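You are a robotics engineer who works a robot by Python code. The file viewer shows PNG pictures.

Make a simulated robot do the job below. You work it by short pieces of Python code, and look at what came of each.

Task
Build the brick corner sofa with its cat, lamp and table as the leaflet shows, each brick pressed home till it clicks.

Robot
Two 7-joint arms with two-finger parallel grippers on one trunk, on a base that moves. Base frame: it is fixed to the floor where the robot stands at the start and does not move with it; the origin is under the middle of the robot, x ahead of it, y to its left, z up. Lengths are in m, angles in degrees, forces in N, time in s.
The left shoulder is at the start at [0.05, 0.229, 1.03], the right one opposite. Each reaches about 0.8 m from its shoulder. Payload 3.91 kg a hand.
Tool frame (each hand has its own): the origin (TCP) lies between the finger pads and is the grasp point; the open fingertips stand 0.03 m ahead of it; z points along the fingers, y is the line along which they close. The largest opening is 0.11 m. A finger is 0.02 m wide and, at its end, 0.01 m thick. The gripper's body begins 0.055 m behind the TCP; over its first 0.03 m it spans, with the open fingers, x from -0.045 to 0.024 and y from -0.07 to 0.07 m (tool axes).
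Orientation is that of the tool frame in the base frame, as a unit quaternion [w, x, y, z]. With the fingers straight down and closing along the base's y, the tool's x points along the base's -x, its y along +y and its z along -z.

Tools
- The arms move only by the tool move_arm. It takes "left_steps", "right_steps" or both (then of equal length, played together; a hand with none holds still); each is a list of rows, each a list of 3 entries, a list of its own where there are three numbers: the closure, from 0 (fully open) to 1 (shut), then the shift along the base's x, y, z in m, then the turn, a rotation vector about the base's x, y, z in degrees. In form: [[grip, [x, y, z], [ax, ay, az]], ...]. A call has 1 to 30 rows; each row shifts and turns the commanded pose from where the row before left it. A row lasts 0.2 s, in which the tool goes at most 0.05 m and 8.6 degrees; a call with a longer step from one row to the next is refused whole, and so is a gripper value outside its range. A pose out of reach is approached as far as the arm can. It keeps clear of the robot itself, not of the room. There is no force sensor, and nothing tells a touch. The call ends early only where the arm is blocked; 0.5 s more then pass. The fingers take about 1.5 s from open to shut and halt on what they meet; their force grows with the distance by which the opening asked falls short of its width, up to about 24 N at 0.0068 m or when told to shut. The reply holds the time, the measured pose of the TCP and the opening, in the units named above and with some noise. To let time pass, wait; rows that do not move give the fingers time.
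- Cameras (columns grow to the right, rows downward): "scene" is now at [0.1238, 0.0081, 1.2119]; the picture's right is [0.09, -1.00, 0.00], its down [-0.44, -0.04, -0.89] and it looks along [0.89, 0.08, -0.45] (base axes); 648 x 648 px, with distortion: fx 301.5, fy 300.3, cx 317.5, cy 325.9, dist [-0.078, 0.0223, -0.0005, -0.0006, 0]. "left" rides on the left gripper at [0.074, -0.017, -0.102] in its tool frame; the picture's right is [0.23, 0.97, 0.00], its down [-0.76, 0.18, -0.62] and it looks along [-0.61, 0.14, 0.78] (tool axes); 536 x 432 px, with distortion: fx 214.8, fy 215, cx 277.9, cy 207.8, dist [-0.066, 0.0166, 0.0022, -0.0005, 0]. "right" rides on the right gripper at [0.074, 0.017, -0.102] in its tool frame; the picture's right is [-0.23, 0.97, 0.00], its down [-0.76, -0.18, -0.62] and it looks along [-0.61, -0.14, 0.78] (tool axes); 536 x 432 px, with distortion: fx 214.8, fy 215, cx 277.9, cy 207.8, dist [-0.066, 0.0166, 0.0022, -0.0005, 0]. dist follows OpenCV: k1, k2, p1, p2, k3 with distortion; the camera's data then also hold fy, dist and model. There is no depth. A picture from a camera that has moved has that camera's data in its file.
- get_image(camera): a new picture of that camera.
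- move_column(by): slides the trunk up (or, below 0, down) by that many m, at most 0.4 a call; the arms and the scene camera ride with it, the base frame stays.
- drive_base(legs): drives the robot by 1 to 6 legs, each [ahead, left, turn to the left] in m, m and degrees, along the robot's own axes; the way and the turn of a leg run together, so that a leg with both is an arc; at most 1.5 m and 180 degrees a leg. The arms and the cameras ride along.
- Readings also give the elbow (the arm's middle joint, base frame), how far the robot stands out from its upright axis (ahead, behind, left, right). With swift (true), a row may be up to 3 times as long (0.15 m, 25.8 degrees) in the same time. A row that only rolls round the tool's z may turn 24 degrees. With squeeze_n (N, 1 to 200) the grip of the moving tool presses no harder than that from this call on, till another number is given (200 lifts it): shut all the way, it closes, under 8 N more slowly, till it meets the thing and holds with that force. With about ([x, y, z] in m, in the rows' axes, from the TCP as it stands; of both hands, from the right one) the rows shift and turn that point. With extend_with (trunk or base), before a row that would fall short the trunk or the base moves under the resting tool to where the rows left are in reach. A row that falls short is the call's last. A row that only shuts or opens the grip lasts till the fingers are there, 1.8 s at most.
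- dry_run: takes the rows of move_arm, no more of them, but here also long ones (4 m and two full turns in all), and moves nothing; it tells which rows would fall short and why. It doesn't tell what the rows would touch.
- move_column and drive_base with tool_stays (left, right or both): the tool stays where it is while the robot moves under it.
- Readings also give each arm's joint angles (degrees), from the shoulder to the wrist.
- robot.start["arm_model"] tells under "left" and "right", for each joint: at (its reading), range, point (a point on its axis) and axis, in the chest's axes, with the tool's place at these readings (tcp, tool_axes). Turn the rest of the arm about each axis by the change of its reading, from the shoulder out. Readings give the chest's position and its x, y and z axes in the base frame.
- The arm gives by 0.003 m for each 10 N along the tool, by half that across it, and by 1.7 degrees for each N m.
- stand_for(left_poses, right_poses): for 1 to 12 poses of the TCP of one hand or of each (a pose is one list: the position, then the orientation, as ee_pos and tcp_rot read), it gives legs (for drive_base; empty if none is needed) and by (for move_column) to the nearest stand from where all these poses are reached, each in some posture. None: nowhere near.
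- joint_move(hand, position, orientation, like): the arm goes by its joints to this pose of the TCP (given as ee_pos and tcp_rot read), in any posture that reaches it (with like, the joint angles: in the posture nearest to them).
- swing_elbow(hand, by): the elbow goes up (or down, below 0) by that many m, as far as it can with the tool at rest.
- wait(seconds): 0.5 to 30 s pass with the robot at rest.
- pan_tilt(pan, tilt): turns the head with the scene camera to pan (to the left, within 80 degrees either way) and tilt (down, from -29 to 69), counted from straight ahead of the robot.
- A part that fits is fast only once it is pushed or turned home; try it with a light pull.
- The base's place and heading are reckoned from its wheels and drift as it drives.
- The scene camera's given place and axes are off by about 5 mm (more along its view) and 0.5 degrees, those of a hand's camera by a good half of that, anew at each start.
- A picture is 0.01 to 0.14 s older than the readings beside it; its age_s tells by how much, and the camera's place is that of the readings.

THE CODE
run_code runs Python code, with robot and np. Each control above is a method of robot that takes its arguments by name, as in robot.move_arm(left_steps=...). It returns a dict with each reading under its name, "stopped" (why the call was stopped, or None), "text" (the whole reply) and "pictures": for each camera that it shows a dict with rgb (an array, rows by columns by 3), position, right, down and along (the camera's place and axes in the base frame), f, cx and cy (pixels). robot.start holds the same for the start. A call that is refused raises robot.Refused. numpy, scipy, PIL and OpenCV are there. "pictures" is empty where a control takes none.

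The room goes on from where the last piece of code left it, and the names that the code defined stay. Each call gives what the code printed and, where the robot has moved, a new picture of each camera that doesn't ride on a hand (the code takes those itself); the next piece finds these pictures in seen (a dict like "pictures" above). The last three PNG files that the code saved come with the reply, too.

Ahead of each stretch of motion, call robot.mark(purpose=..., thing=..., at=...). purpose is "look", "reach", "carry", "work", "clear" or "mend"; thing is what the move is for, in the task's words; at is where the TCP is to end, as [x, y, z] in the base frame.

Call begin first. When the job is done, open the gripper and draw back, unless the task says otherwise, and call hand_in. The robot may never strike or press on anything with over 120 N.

Request:
begin()

```text
The code runs in /workdir/runs/start0.
clock: 0.0
left_ee_pos: [0.4464, 0.2572, 0.9952]
left_tcp_rot: [0.001, 0.0, 1.0, 0.0]
left_opening: 0.1098
left_joint angles: [94.8, 50.1, -67.6, 99.0, 97.7, -115.2, 51.2]
left_elbow: [0.2606, 0.4518, 1.0557]
right_ee_pos: [0.3775, -0.1754, 1.053]
right_tcp_rot: [0.0, 0.0, 1.0, -0.001]
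right_opening: 0.1101
right_joint angles: [107.2, 42.7, -70.2, 107.3, -66.6, 115.2, -107.8]
right_elbow: [0.2762, -0.4285, 1.1083]
trunk travel left (down, up): [-0.25, 0.253]
robot x, y, heading: [0.0022, -0.0004, -0.2]
stands out: [0.494, 0.295, 0.526, 0.493]
chest position: [0.0004, 0.0002, 1.0302]
chest axes: [[1.0, 0.0, 0.0], [0.0, 1.0, 0.0], [0.0, 0.0, 1.0]]
head pan, tilt: [4.9, 26.5]
at 0 s; pictures: scene
```

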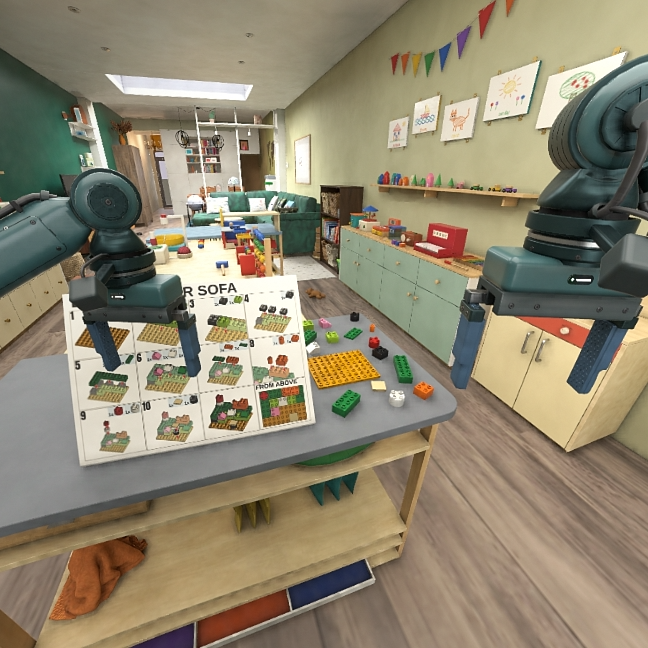

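```python
import cv2, os, pickle
from PIL import Image
print(robot.start.keys())
print(robot.start['text'])
print(robot.start['arm_model'])
P={}
for c in ['scene','left','right']:
    r=robot.get_image(camera=c)
    p=r['pictures'][c]; P[c]=p
    print({k:v for k,v in p.items() if k!='rgb'})
    Image.fromarray(p['rgb']).resize((p['rgb'].shape[1]*2,p['rgb'].shape[0]*2),Image.LANCZOS).save(c+'0.png')
print(r['text'])
```

```text
dict_keys(['stopped', 'text', 'clock', 'left_ee_pos', 'left_tcp_rot', 'left_opening', 'left_joint angles', 'left_elbow', 'right_ee_pos', 'right_tcp_rot', 'right_opening', 'right_joint angles', 'right_elbow', 'trunk travel left (down, up)', 'robot x, y, heading', 'stands out', 'chest position', 'chest axes', 'head pan, tilt', 'pictures', 'arm_model'])
clock: 0.0
left_ee_pos: [0.4464, 0.2572, 0.9952]
left_tcp_rot: [0.001, 0.0, 1.0, 0.0]
left_opening: 0.1098
left_joint angles: [94.8, 50.1, -67.6, 99.0, 97.7, -115.2, 51.2]
left_elbow: [0.2606, 0.4518, 1.0557]
right_ee_pos: [0.3775, -0.1754, 1.053]
right_tcp_rot: [0.0, 0.0, 1.0, -0.001]
right_opening: 0.1101
right_joint angles: [107.2, 42.7, -70.2, 107.3, -66.6, 115.2, -107.8]
right_elbow: [0.2762, -0.4285, 1.1083]
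trunk travel left (down, up): [-0.25, 0.253]
robot x, y, heading: [0.0022, -0.0004, -0.2]
stands out: [0.494, 0.295, 0.526, 0.493]
chest position: [0.0004, 0.0002, 1.0302]
chest axes: [[1.0, 0.0, 0.0], [0.0, 1.0, 0.0], [0.0, 0.0, 1.0]]
head pan, tilt: [4.9, 26.5]
{'left': {'at': [94.81, 50.15, -67.62, 98.98, 97.72, -115.17, 51.17], 'range': [[-66.0, 170.0], [-23.0, 147.0], [-147.0, 147.0], [2.0, 144.0], [-164.0, 164.0], [-115.0, 115.0], [-172.0, 172.0]], 'point': [[0.05, 0.1646, 0.0], [0.05, 0.229, 0.0], [0.1094, 0.3004, 0.005], [0.2615, 0.4551, 0.0254], [0.3307, 0.4008, 0.0687], [0.4464, 0.2569, 0.1554], [0.4464, 0.2569, 0.1004]], 'axis': [[0.0, -1.0, 0.0], [-0.0839, 0.0, 0.9965], [-0.6386, -0.7677, -0.0537], [0.3688, -0.244, -0.8969], [-0.5675, 0.7051, -0.4252], [-0.779, -0.627, 0.0], [0.0001, 0.0, 1.0]], 'slides': [False, False, False, False, False, False, False], 'tcp': [0.4464, 0.2569, -0.0346], 'tool_axes': [[-1.0, -0.0001, 0.0001], [-0.0001, 1.0, 0.0], [-0.0001, 0.0, -1.0]]}, 'right': {'at': [107.22, 42.67, -70.16, 107.28, -66.55, 115.16, -107.83], 'range': [[-66.0, 170.0], [-23.0, 147.0], [-147.0, 147.0], [2.0, 144.0], [-164.0, 164.0], [-115.0, 115.0], [-172.0, 172.0]], 'point': [[0.05, -0.1646, 0.0], [0.05, -0.229, 0.0], [0.1153, -0.292, 0.0202], [0.2779, -0.4253, 0.0777], [0.3209, -0.3514, 0.1257], [0.3774, -0.1756, 0.2124], [0.3774, -0.1756, 0.1574]], 'axis': [[0.0, -1.0, 0.0], [0.296, 0.0, -0.9552], [0.7023, -0.6778, 0.2176], [-0.4981, -0.2495, 0.8304], [0.2771, 0.8617, 0.4251], [-0.952, 0.3061, 0.0001], [-0.0001, -0.0001, -1.0]], 'slides': [False, False, False, False, False, False, False], 'tcp': [0.3774, -0.1756, 0.0224], 'tool_axes': [[-1.0, -0.0001, 0.0001], [-0.0001, 1.0, -0.0001], [-0.0001, -0.0001, -1.0]]}}
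{'position': array([0.1238, 0.0081, 1.2119]), 'right': array([ 0.086 , -0.9963,  0.    ]), 'down': array([-0.4446, -0.0384, -0.8949]), 'along': array([ 0.8916,  0.077 , -0.4463]), 'f': 301.5, 'cx': 317.5, 'cy': 325.9, 'fy': 300.3, 'dist': array([-0.078 ,  0.0223, -0.0005, -0.0006,  0.    ]), 'model': 'radial', 'age_s': 0.04}
{'position': array([0.3731, 0.2406, 1.0984]), 'right': array([-0.227 ,  0.9739, -0.0015]), 'down': array([0.7617, 0.1785, 0.6229]), 'along': array([ 0.6068,  0.1403, -0.7823]), 'f': 214.8, 'cx': 277.9, 'cy': 207.8, 'fy': 215.0, 'dist': array([-0.066 ,  0.0166,  0.0022, -0.0005,  0.    ]), 'model': 'radial', 'age_s': 0.019}
{'position': array([ 0.3053, -0.1584,  1.1544]), 'right': array([ 2.253e-01,  9.743e-01, -1.000e-04]), 'down': array([ 0.7624, -0.1763,  0.6226]), 'along': array([ 0.6066, -0.1403, -0.7825]), 'f': 214.8, 'cx': 277.9, 'cy': 207.8, 'fy': 215.0, 'dist': array([-0.066 ,  0.0166,  0.0022, -0.0005,  0.    ]), 'model': 'radial', 'age_s': 0.018}
taken
at 0 s; pictures: scene0.png, left0.png, right0.png
```

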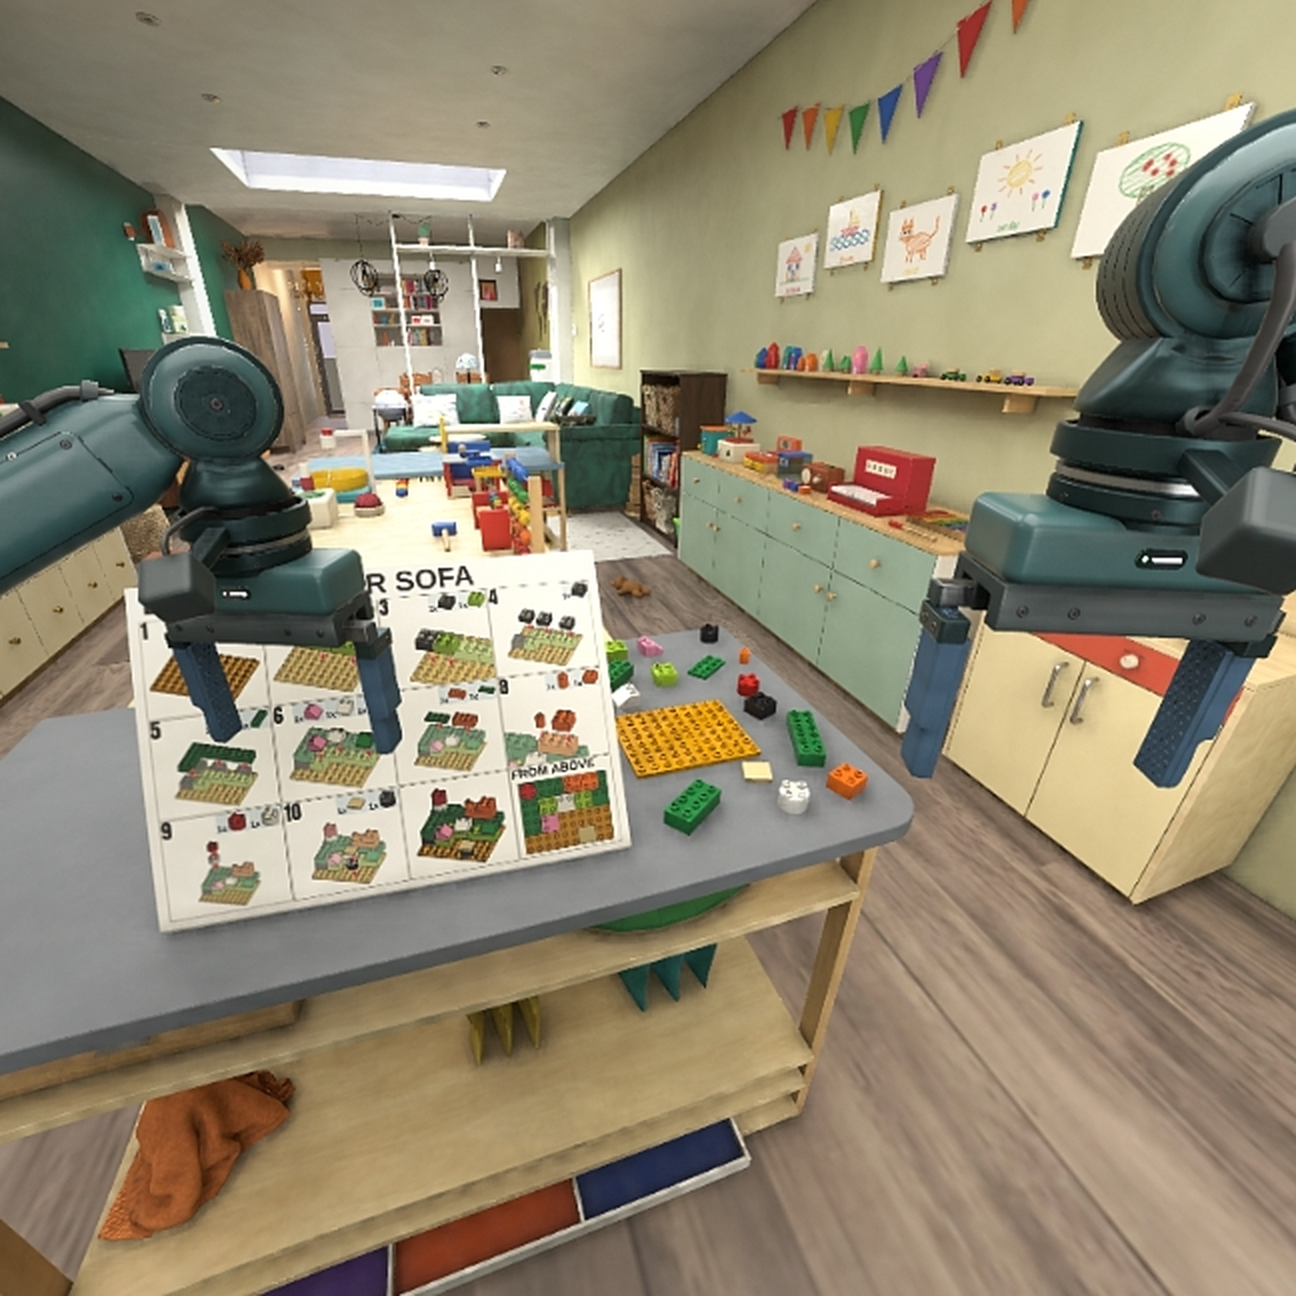

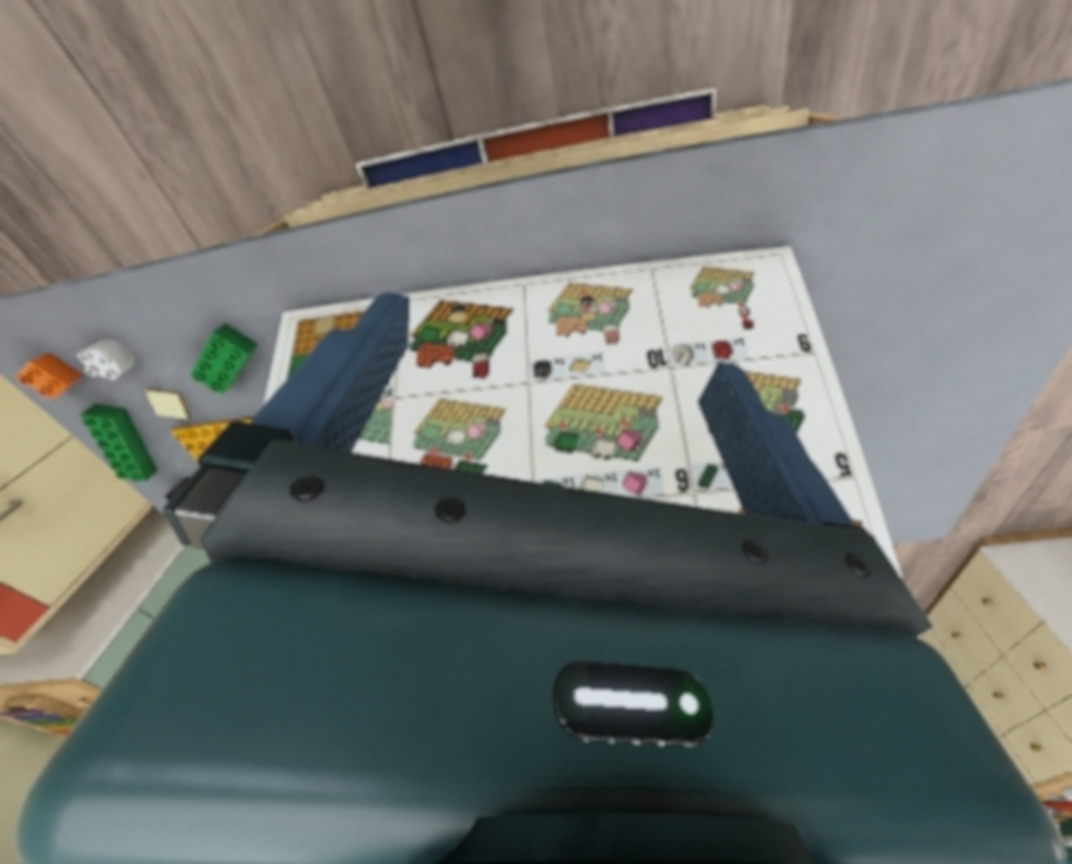

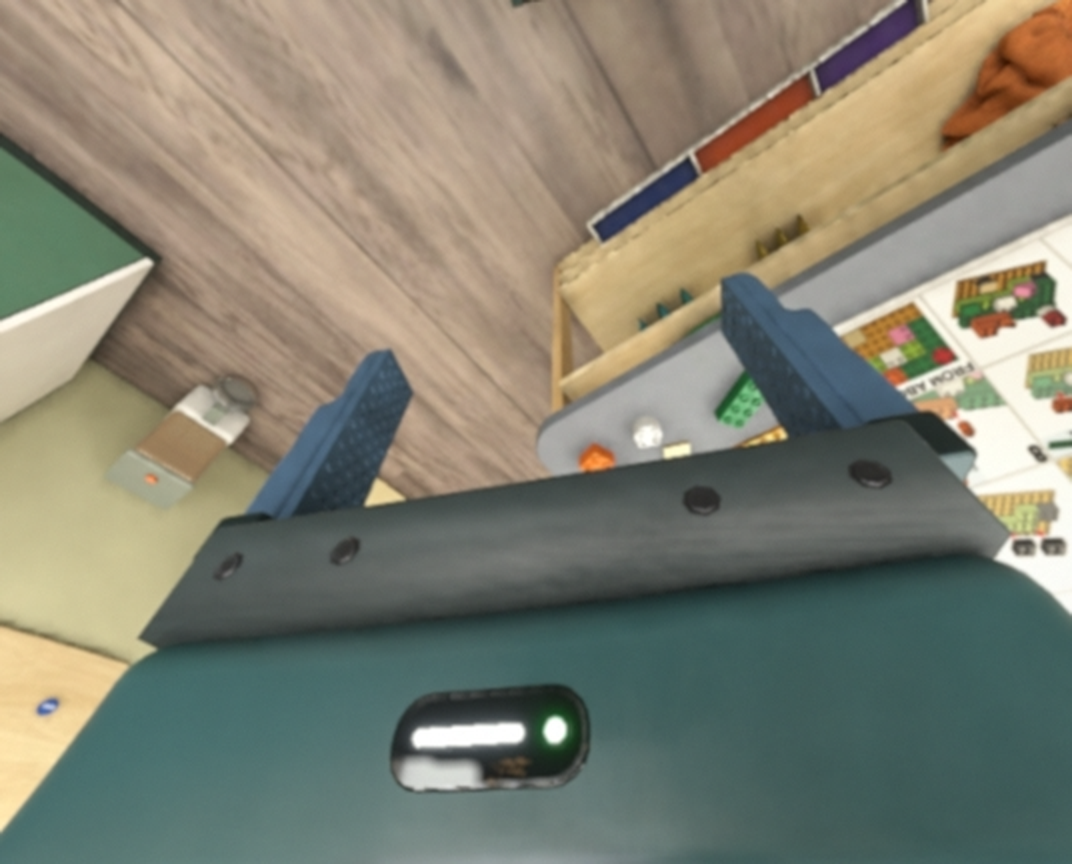

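```python
def grab(c,n=1):
    ims=[]
    for i in range(n):
        p=robot.get_image(camera=c)['pictures'][c]; ims.append(p['rgb'].astype(np.float32))
    p=dict(p); p['rgb']=np.clip(np.mean(ims,0),0,255).round().astype(np.uint8); p['f32']=np.mean(ims,0)
    return p
def crop(p,box,s,name,rot=0):
    rgb=p['rgb'] if isinstance(p,dict) else p
    im=Image.fromarray(rgb).crop(box); im=im.resize((int(im.width*s),int(im.height*s)),Image.BICUBIC)
    if rot: im=im.rotate(rot,expand=True)
    im.save(name)
s0=grab('scene',6)
crop(s0,(55,265,325,475),5,'a.png')
crop(s0,(290,300,460,430),7,'b.png')
```

```text
at 0 s; pictures: a.png, b.png
```

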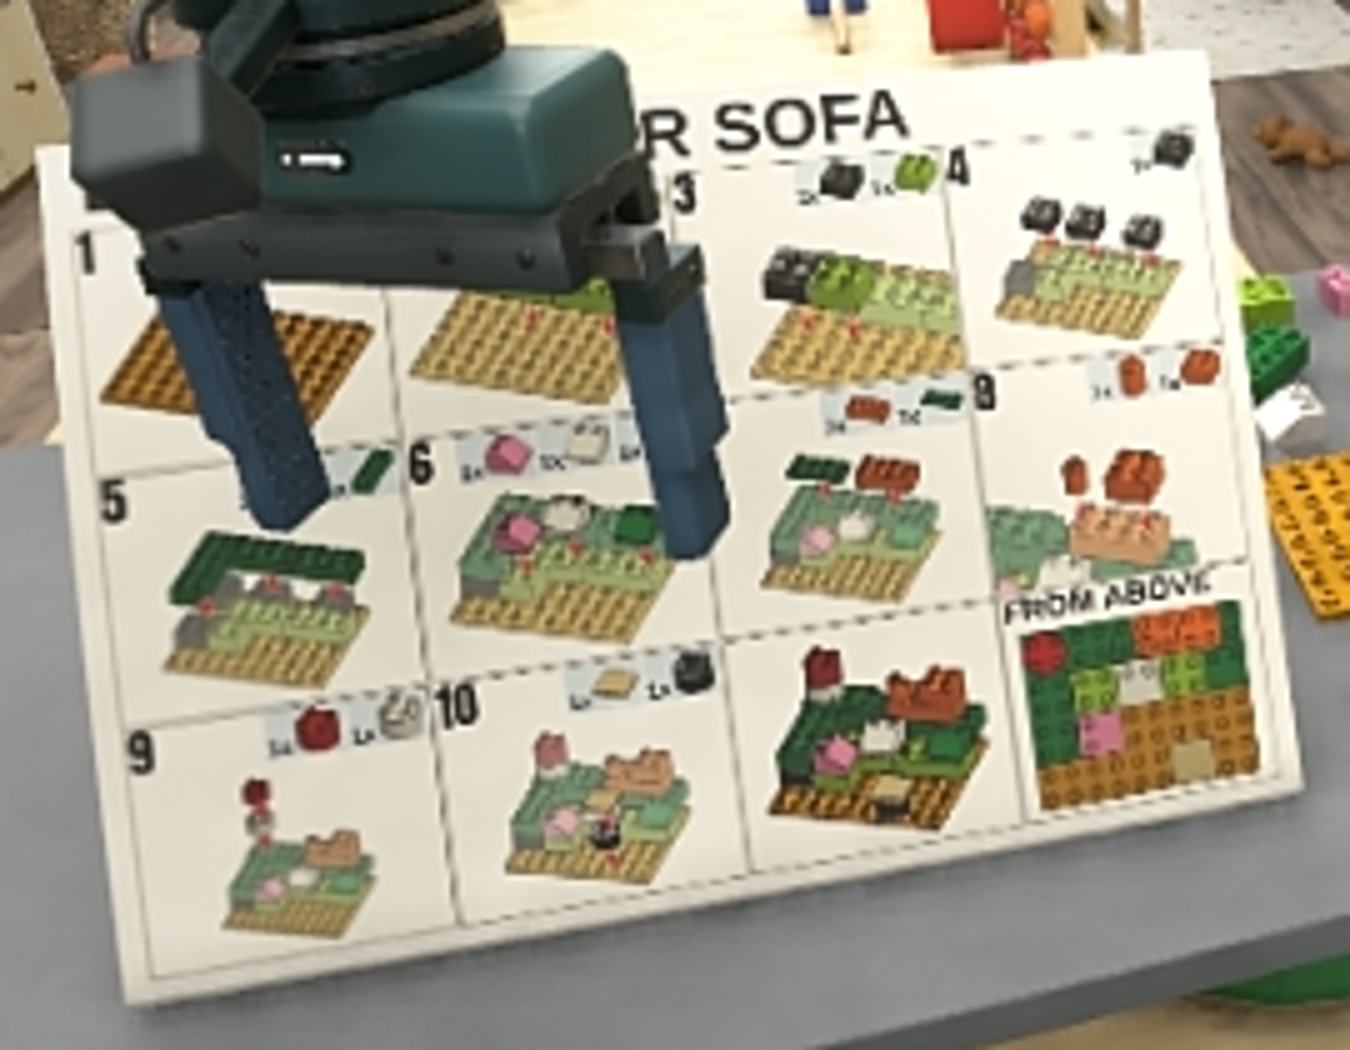

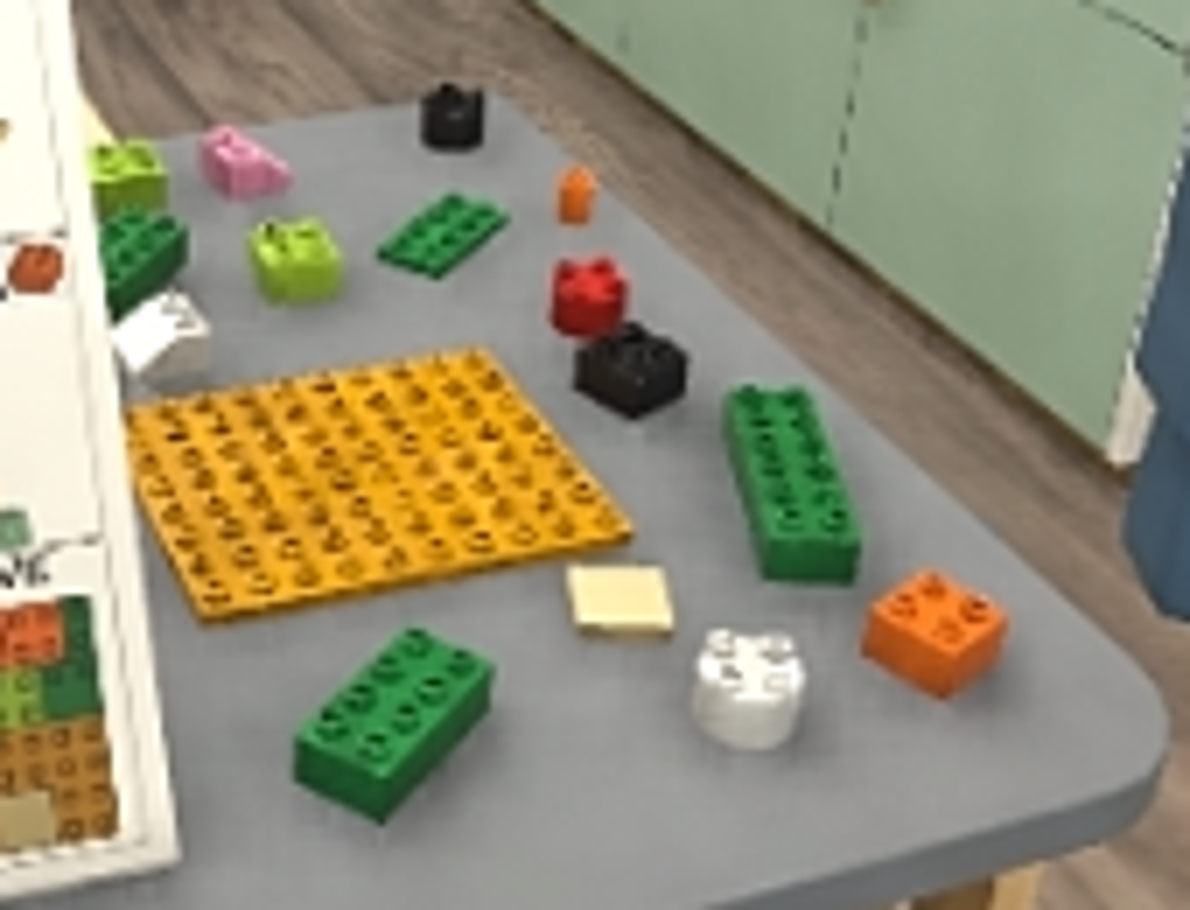

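```python
from scipy.spatial.transform import Rotation as Rot
from scipy.optimize import least_squares
def Kof(p): return np.array([[p['f'],0,p['cx']],[0,p['fy'],p['cy']],[0,0,1.]])
def Rof(p):
    M=np.array([p['right'],p['down'],p['along']],float)
    u,s,vt=np.linalg.svd(M); return u@vt
def ray(p,uv):
    uv=np.array(uv,float).reshape(-1,1,2)
    n=cv2.undistortPointsIter(uv,Kof(p),np.array(p['dist'],float),None,None,(3,50,1e-9)).reshape(-1,2)
    d=np.c_[n,np.ones(len(n))]@Rof(p)
    d/=np.linalg.norm(d,axis=1)[:,None]
    return d if len(d)>1 else d[0]
def proj(p,X):
    X=np.array(X,float); one=X.ndim==1; X=X.reshape(-1,3)
    Xc=(X-p['position'])@Rof(p).T
    x=Xc[:,0]/Xc[:,2]; y=Xc[:,1]/Xc[:,2]
    k1,k2,p1,p2,k3=p['dist']; r2=x*x+y*y; rad=1+k1*r2+k2*r2*r2+k3*r2**3
    xd=x*rad+2*p1*x*y+p2*(r2+2*x*x); yd=y*rad+p1*(r2+2*y*y)+2*p2*x*y
    uv=np.c_[p['f']*xd+p['cx'],p['fy']*yd+p['cy']]
    return uv[0] if one else uv
def onz(p,uv,z):
    d=ray(p,uv); o=np.array(p['position'])
    if d.ndim==1: return o+d*(z-o[2])/d[2]
    return o+d*((z-o[2])/d[:,2])[:,None]
def tri(obs):
    A=np.zeros((3,3)); b=np.zeros(3)
    for p,uv in obs:
        d=ray(p,uv); M=np.eye(3)-np.outer(d,d); A+=M; b+=M@p['position']
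    X=np.linalg.solve(A,b)
    return X,[np.round(proj(p,X)-uv,1) for p,uv in obs]
np.set_printoptions(precision=4,suppress=True,linewidth=150)
l0=grab('left',4); r0=grab('right',4)
print('tile',tri([(s0,(378,385)),(l0,(83,202)),(r0,(338,226))]))
print('leaf BL',tri([(s0,(80.5,466)),(l0,(395,123))]))
print('leaf BR',tri([(s0,(315.5,423)),(l0,(142,156))]))
print('orange',tri([(s0,(423.5,387)),(l0,(22,187)),(r0,(298,229))]))
```

```text
tile (array([ 0.7079, -0.0903,  0.7623]), [array([1.7, 2.1]), array([ 0.4, -0.3]), array([1.8, 1.9])])
leaf BL (array([0.4229, 0.439 , 0.7732]), [array([ 4.1, -0.6]), array([ 4.2, -1. ])])
leaf BR (array([0.5723, 0.0508, 0.7682]), [array([ 0., -0.]), array([ 0., -0.])])
orange (array([ 0.6872, -0.1905,  0.7731]), [array([1.2, 3.8]), array([-1.1,  0.5]), array([1.9, 2.7])])
at 0 s; pictures: none, as the robot has not moved
```

```python
zt=0.762
for n,uv in dict(e1=(0,528),e2=(200,480),e3=(430,423),r1=(455,398),r2=(362,314),bk=(313,320),bl=(15,358),bl2=(65,354),
  pFL=(318.7,388.3),pFR=(380.4,376.5),pBR=(359,349.7),blk=(354.5,319),lime=(307,328),pink=(325,326),g24=(346,406),org=(423.5,392)).items():
    print(n,onz(s0,uv,zt))
# leaflet top corners: solve rectangle
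BL=onz(s0,(80.5,466),0.765);BR=onz(s0,(315.5,423),0.765)
print(BL,BR,np.linalg.norm(BR-BL))
e=(BR-BL)/np.linalg.norm(BR-BL)
for B,uv in((BL,(62,294.5)),(BR,(296,275))):
    d=ray(s0,uv); t=((B-s0['position'])@e)/(d@e); print(s0['position']+t*d)
print(robot.stand_for.__doc__)
print([m for m in dir(robot) if not m.startswith('_')])
```

```text
e1 [0.3186 0.491  0.762 ]
e2 [0.4278 0.2315 0.762 ]
e3 [ 0.5957 -0.183   0.762 ]
r1 [ 0.6796 -0.2599  0.762 ]
r2 [ 1.1336 -0.0673  0.762 ]
bk [1.0673 0.1053 0.762 ]
bl [0.7383 0.9384 0.762 ]
bl2 [0.7739 0.8058 0.762 ]
pFL [0.6919 0.0543 0.762 ]
pFR [ 0.7514 -0.0962  0.762 ]
pBR [ 0.8787 -0.0471  0.762 ]
blk [ 1.0881 -0.039   0.762 ]
lime [1.0041 0.1189 0.762 ]
pink [1.024  0.0607 0.762 ]
g24 [ 0.6352 -0.0104  0.762 ]
org [ 0.6969 -0.1917  0.762 ]
[0.4265 0.4534 0.765 ] [0.5755 0.0511 0.765 ] 0.4289704488784494
[0.5688 0.5061 1.0324]
[0.7172 0.1036 1.0302]
None
['Refused', 'start']
at 0 s; pictures: none, as the robot has not moved
```

```python
th=np.radians(22); U=np.array([np.cos(th),np.sin(th)]); V=np.array([-np.sin(th),np.cos(th)])
def uvT(X): return np.array([X[:2]@U,X[:2]@V])
for n,uv in dict(ycab1=(568,451),ycab2=(473,377),ycab3=(647,415),g1=(340,278),g2=(449,364),teddy=(316,297),leg=(400,560),tray=(375,580),tray2=(135,647)).items():
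    X=onz(s0,uv,0); print(n,X,uvT(X))
for n,uv in dict(c1=(78,130),c2=(45,180),thing=(118,200),thing2=(80,250)).items():
    X=onz(r0,uv,0); print(n,X,uvT(X))
r=robot.dry_run(left_steps=[[0,[-0.12,0.2,0.0],[0,0,0]]]); print(r['text'])
r=robot.dry_run(left_steps=[[0,[-0.12,0.03,0.15],[0,-40,0]]]); print(r['text'])
```

```text
ycab1 [ 1.2337 -1.1692  0.    ] [ 0.7059 -1.5462]
ycab2 [ 1.8534 -0.909   0.    ] [ 1.3779 -1.5371]
ycab3 [ 1.5321 -1.8212  0.    ] [ 0.7383 -2.2626]
g1 [3.9972 0.0424 0.    ] [ 3.722  -1.4581]
g2 [ 2.0056 -0.7897  0.    ] [ 1.5638 -1.4835]
teddy [3.267  0.2963 0.    ] [ 3.1401 -0.9491]
leg [ 0.6916 -0.2397  0.    ] [ 0.5515 -0.4814]
tray [ 0.6228 -0.1457  0.    ] [ 0.5229 -0.3684]
tray2 [ 0.3909  0.5664 -0.    ] [0.5746 0.3787]
c1 [ 0.4088 -1.3217  0.    ] [-0.116  -1.3786]
c2 [ 0.6242 -1.7993  0.    ] [-0.0953 -1.9022]
thing [ 0.883 -1.422  0.   ] [ 0.286  -1.6492]
thing2 [ 1.2635 -2.1256  0.    ] [ 0.3752 -2.4441]
left hand would fall short: row 1 (row 1: joint 6 at its end (1 is at the shoulder); short by 0.006 m and 0.0 degrees; another posture of the arm reaches the last pose; with extend_with the robot looks for a place from which the rows are in reach)
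every row is in reach
at 0 s; pictures: scene
```

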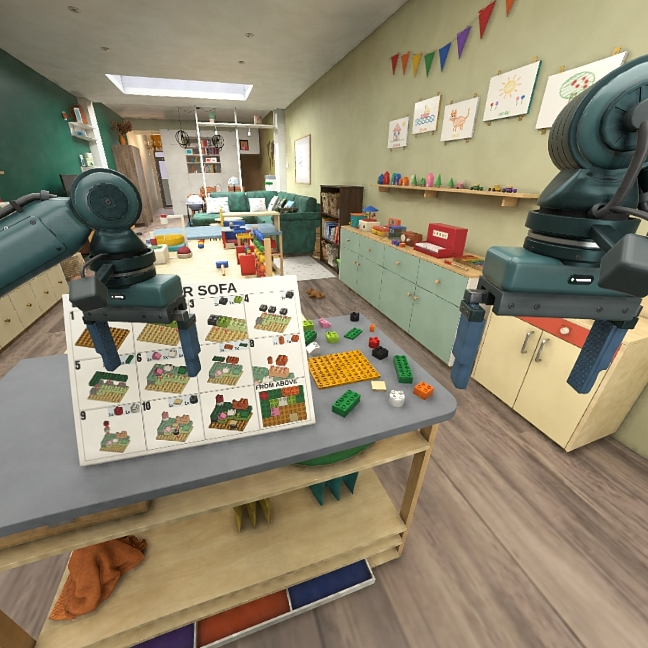

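```python
def q2R(q): return Rot.from_quat([q[1],q[2],q[3],q[0]])
def R2q(R):
    x,y,z,w=R.as_quat(); return [w,x,y,z]
def smooth_rows(g,d,rv,n):
    t=np.linspace(0,1,n+1); s=t*t*(3-2*t); ds=np.diff(s)
    return [[g,list(np.array(d)*k),list(np.array(rv,float)*k)] for k in ds]
robot.mark(purpose='look',thing='leaflet',at=[0.326,0.297,1.145])
r=robot.move_arm(left_steps=smooth_rows(0,[-0.12,0.04,0.15],[0,-40,0],8))
print(r['text'])
s1=grab('scene',6); l1=grab('left',3)
crop(s1,(55,265,325,475),5,'a.png')
crop(l1,(0,0,536,432),2,'b.png')
```

```text
clock: 2.1
left_ee_pos: [0.3253, 0.2974, 1.1453]
left_tcp_rot: [0.343, -0.001, 0.939, 0.0]
left_opening: 0.1098
left_joint angles: [122.4, 72.5, -59.9, 126.8, 102.3, -109.5, 55.9]
left_elbow: [0.1359, 0.5189, 1.0979]
right_ee_pos: [0.3776, -0.1755, 1.053]
right_tcp_rot: [0.0, 0.0, 1.0, -0.001]
right_opening: 0.1101
right_joint angles: [107.1, 42.7, -70.2, 107.4, -66.6, 115.1, -107.8]
right_elbow: [0.2789, -0.4243, 1.1092]
left joints allow a turn about the tool's z of: [230.0, -110.0]
trunk travel left (down, up): [-0.25, 0.253]
robot x, y, heading: [0.0022, -0.0004, -0.2]
stands out: [0.422, 0.295, 0.587, 0.493]
chest position: [-0.0005, -0.0014, 1.032]
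chest axes: [[1.0, 0.0, 0.0], [0.0, 1.0, 0.0], [0.0, 0.0, 1.0]]
head pan, tilt: [4.9, 26.5]
at 2 s; pictures: scene, a.png, b.png
```

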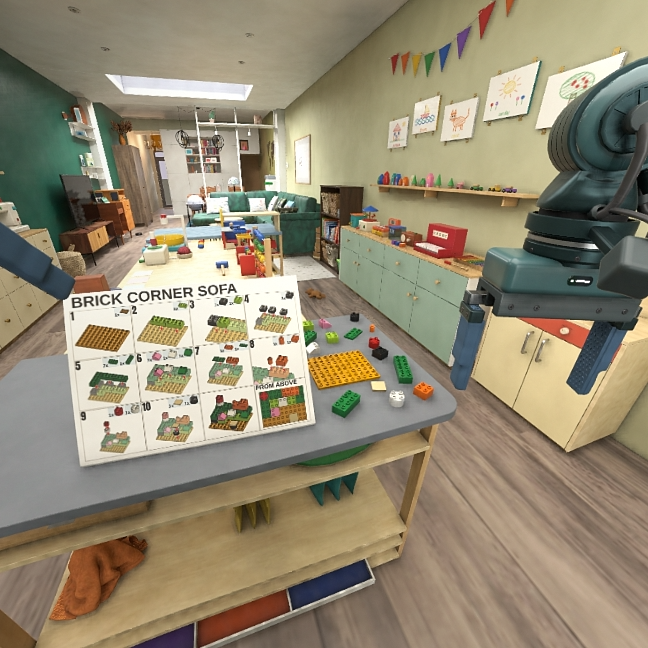

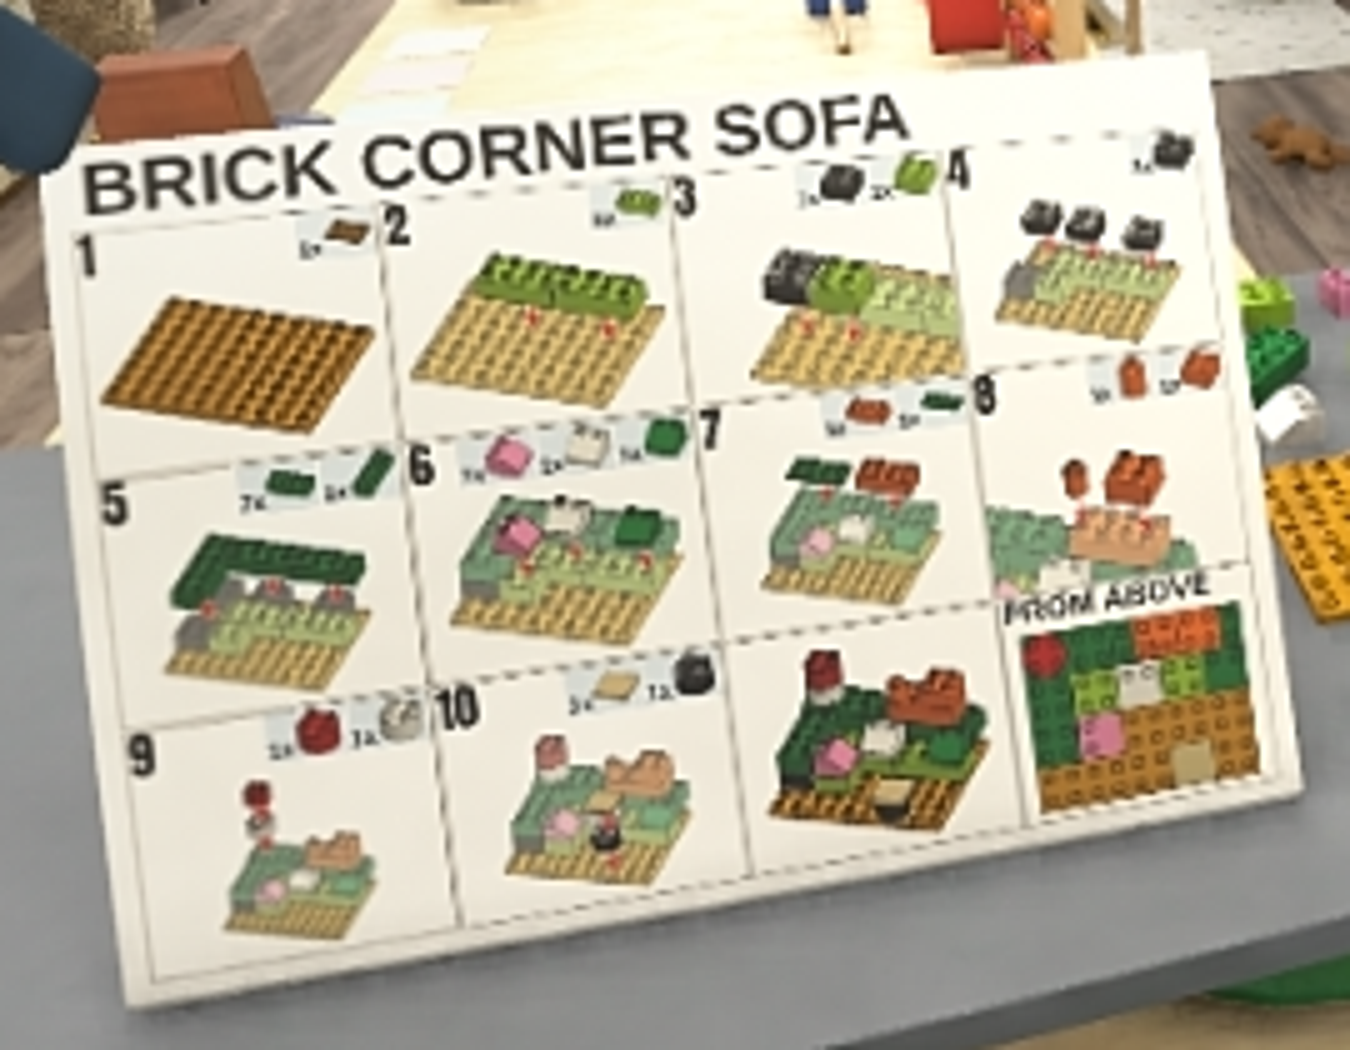

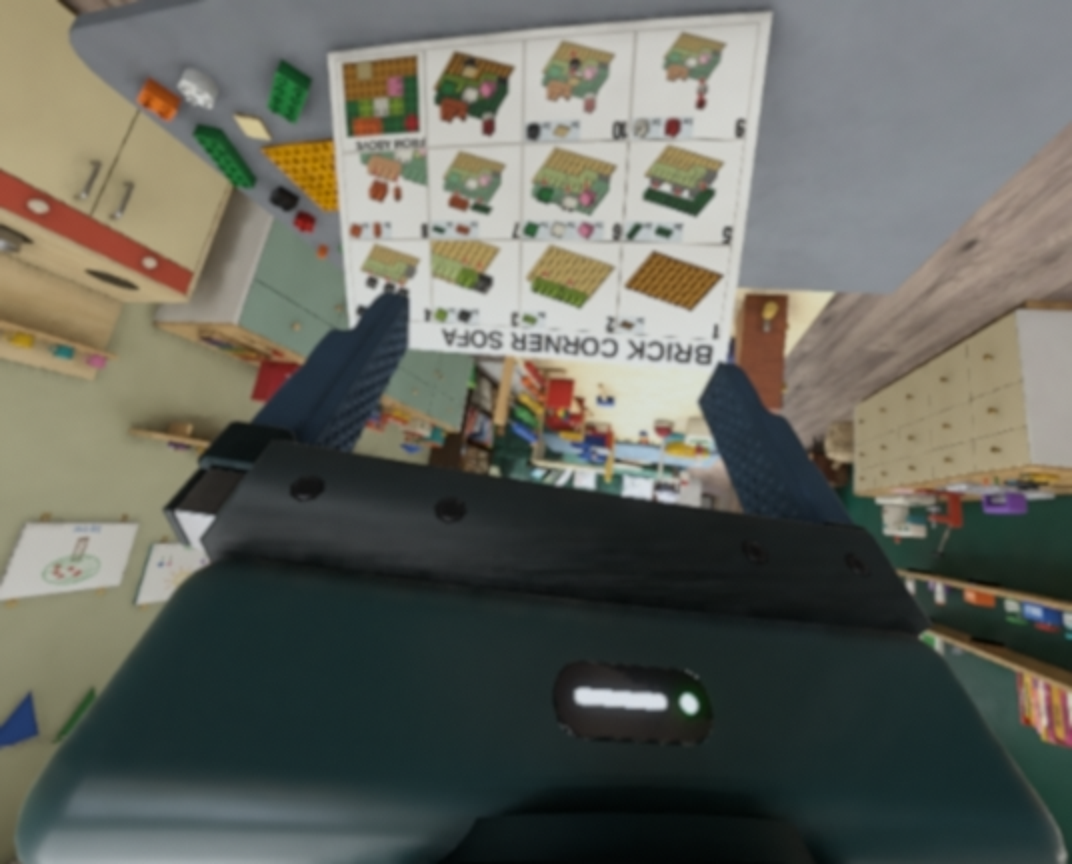

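```python
robot.mark(purpose='look',thing='leaflet and floor',at=[0.378,-0.175,1.053])
r=robot.pan_tilt(pan=0,tilt=58)
s2=grab('scene',6)
print({k:v for k,v in s2.items() if k not in('rgb','f32')})
crop(s2,(0,0,330,290),4,'a.png')
```

```text
{'position': array([0.1002, 0.    , 1.1664]), 'right': array([ 0.0008, -1.    ,  0.    ]), 'down': array([-0.8472, -0.0006, -0.5313]), 'along': array([ 0.5313,  0.0004, -0.8472]), 'f': 301.5, 'cx': 317.5, 'cy': 325.9, 'fy': 300.3, 'dist': array([-0.078 ,  0.0223, -0.0005, -0.0006,  0.    ]), 'model': 'radial', 'age_s': 0.03}
at 3 s; pictures: scene, a.png
```

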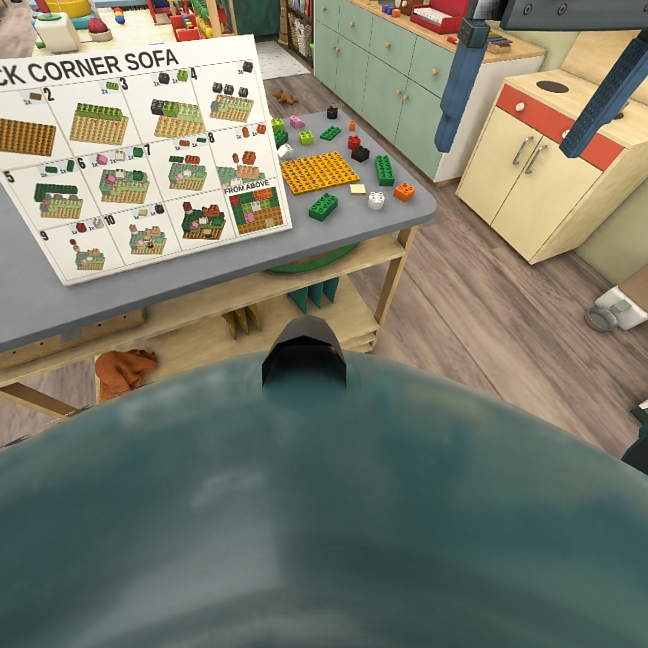

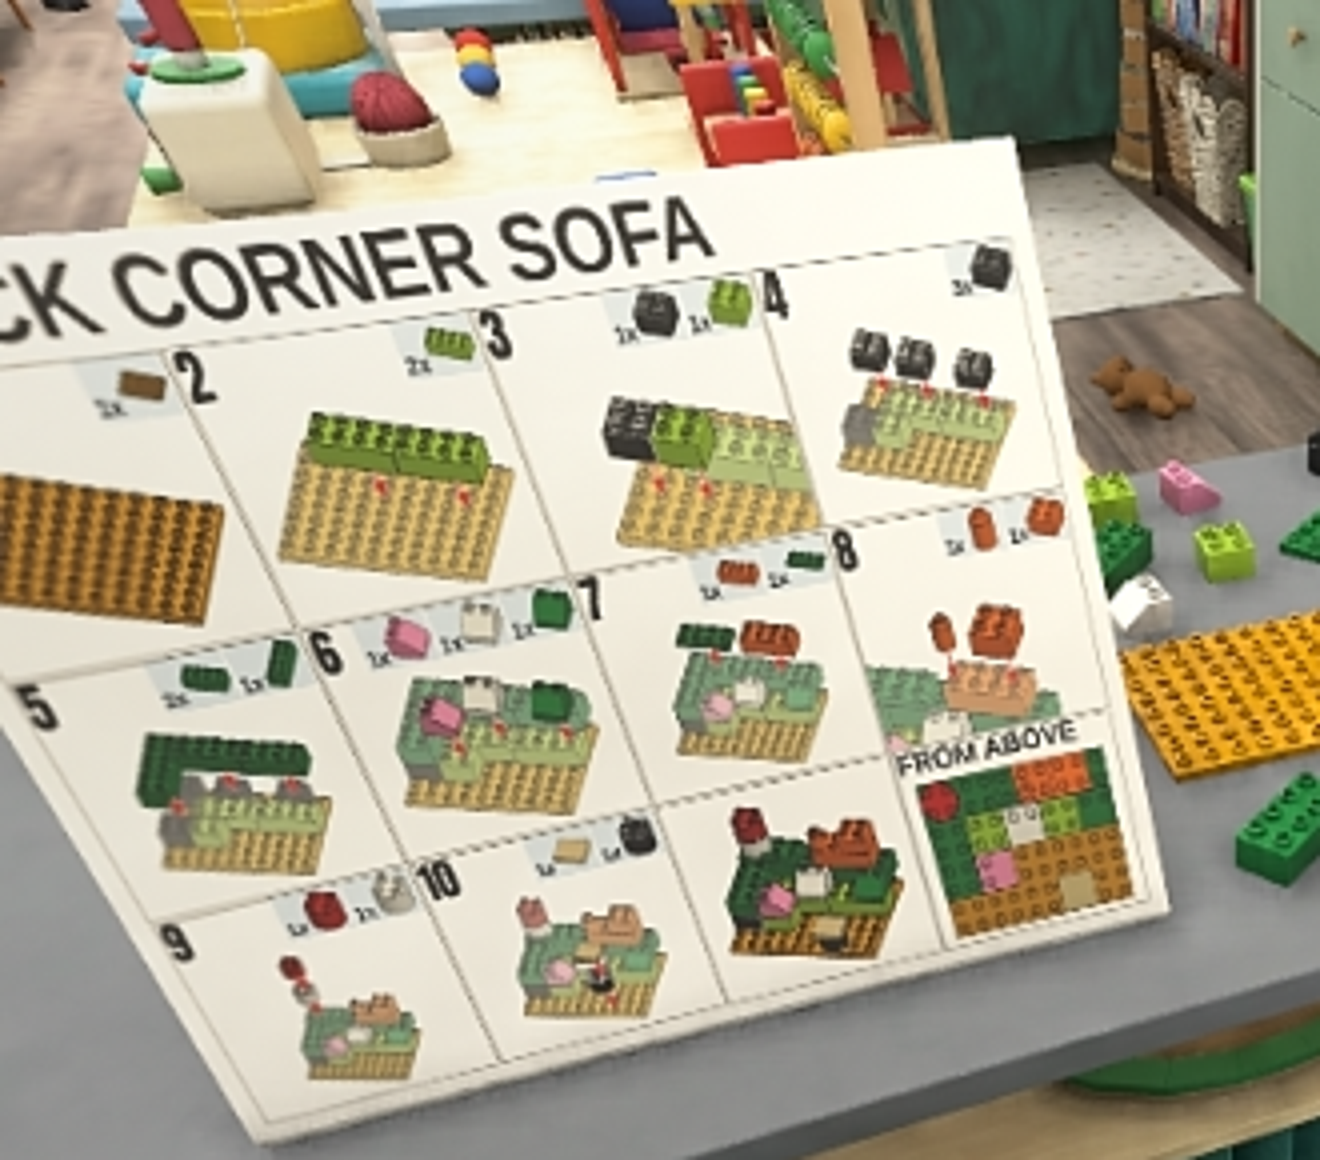

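```python
TL=np.array([0.5688,0.5061,1.0314]);TR=np.array([0.7172,0.1036,1.0314])
ex=(BR-BL)/np.linalg.norm(BR-BL); ey=(BR-TR); LH=np.linalg.norm(ey); ey/=LH; LW=np.linalg.norm(BR-BL)
def rect(p,box,ppm,img=None):
    a=np.arange(box[0],box[2],1/ppm); b=np.arange(box[1],box[3],1/ppm)
    A,B=np.meshgrid(a,b); X=TL+A[...,None]*ex+B[...,None]*ey
    uv=proj(p,X.reshape(-1,3)).reshape(A.shape+(2,)).astype(np.float32)
    return np.clip(cv2.remap(p.get('f32',p['rgb']) if img is None else img,uv[...,0],uv[...,1],cv2.INTER_LANCZOS4),0,255).astype(np.uint8)
Image.fromarray(rect(s2,(0.21,0.03,0.435,0.305),5000)).save('a.png')
Image.fromarray(rect(s2,(0.0,0.03,0.225,0.305),5000)).save('b.png')
```

```text
at 3 s; pictures: a.png, b.png
```

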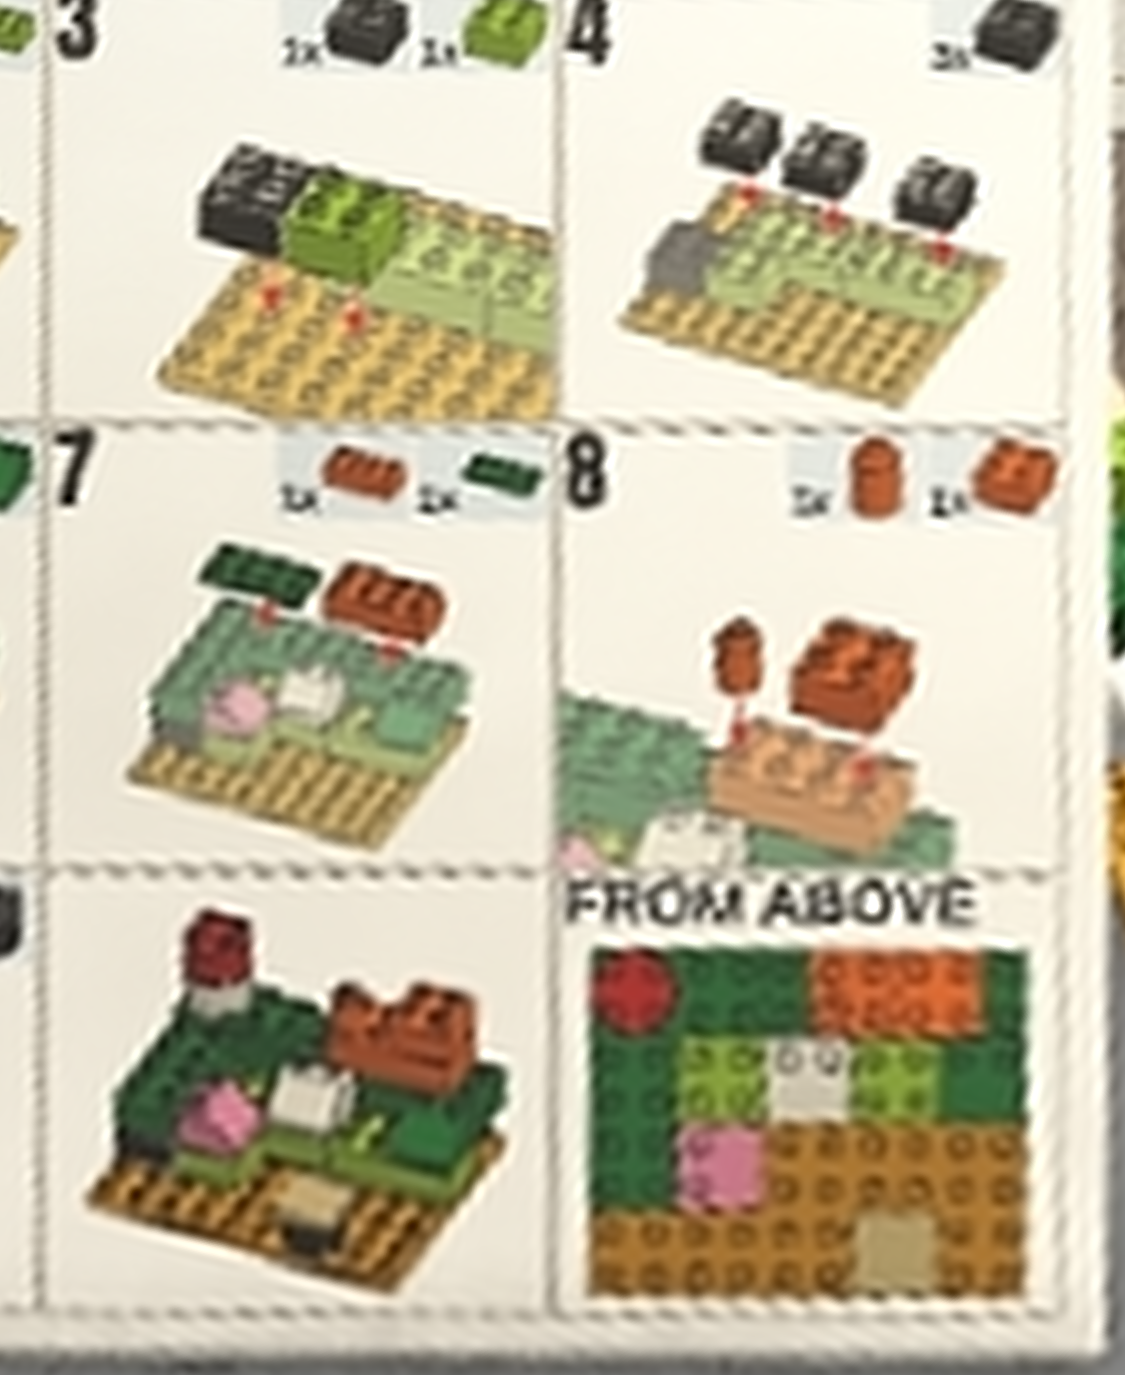

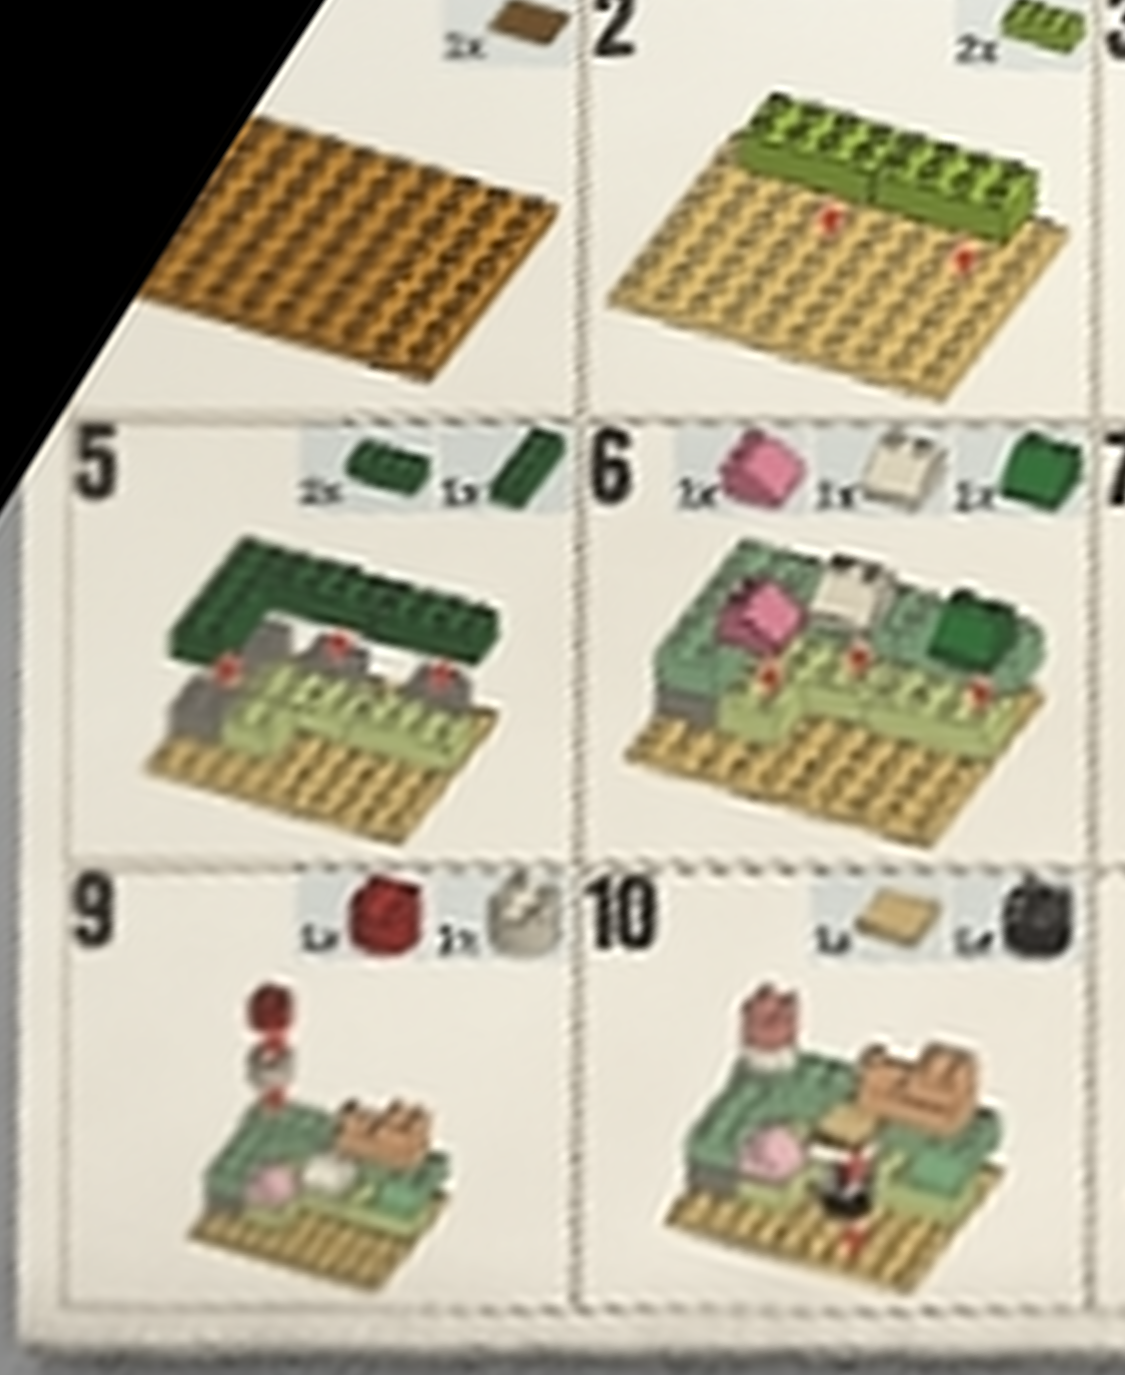

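```python
def merged(box,ppm,views,gam=0.7):
    ims=[rect(p,box,ppm).astype(np.float32) for p in views]
    ref=cv2.cvtColor(ims[0],cv2.COLOR_RGB2GRAY); out=[ims[0]]
    for im in ims[1:]:
        w=np.eye(2,3,dtype=np.float32)
        g=cv2.cvtColor(im,cv2.COLOR_RGB2GRAY)
        try:
            cv2.findTransformECC(cv2.GaussianBlur(ref,(0,0),8),cv2.GaussianBlur(g,(0,0),8),w,cv2.MOTION_AFFINE,(3,100,1e-6))
            out.append(cv2.warpAffine(im,w,ref.shape[::-1],flags=cv2.INTER_LINEAR+cv2.WARP_INVERSE_MAP,borderMode=cv2.BORDER_REPLICATE))
        except Exception as e: print(e)
    m=np.mean(out,0); return (255*(np.clip(m,0,255)/255)**gam).astype(np.uint8)
A=merged((0.32,0.112,0.43,0.30),7000,[s2,s1,s0]);B=merged((0.215,0.112,0.325,0.30),7000,[s2,s1])
Image.fromarray(np.hstack([B[:,:760],A[:,:760]])).save('a.png')
Image.fromarray(merged((0.11,0.11,0.225,0.21),9000,[s2,s1])).save('b.png')
```

```text
at 3 s; pictures: a.png, b.png
```

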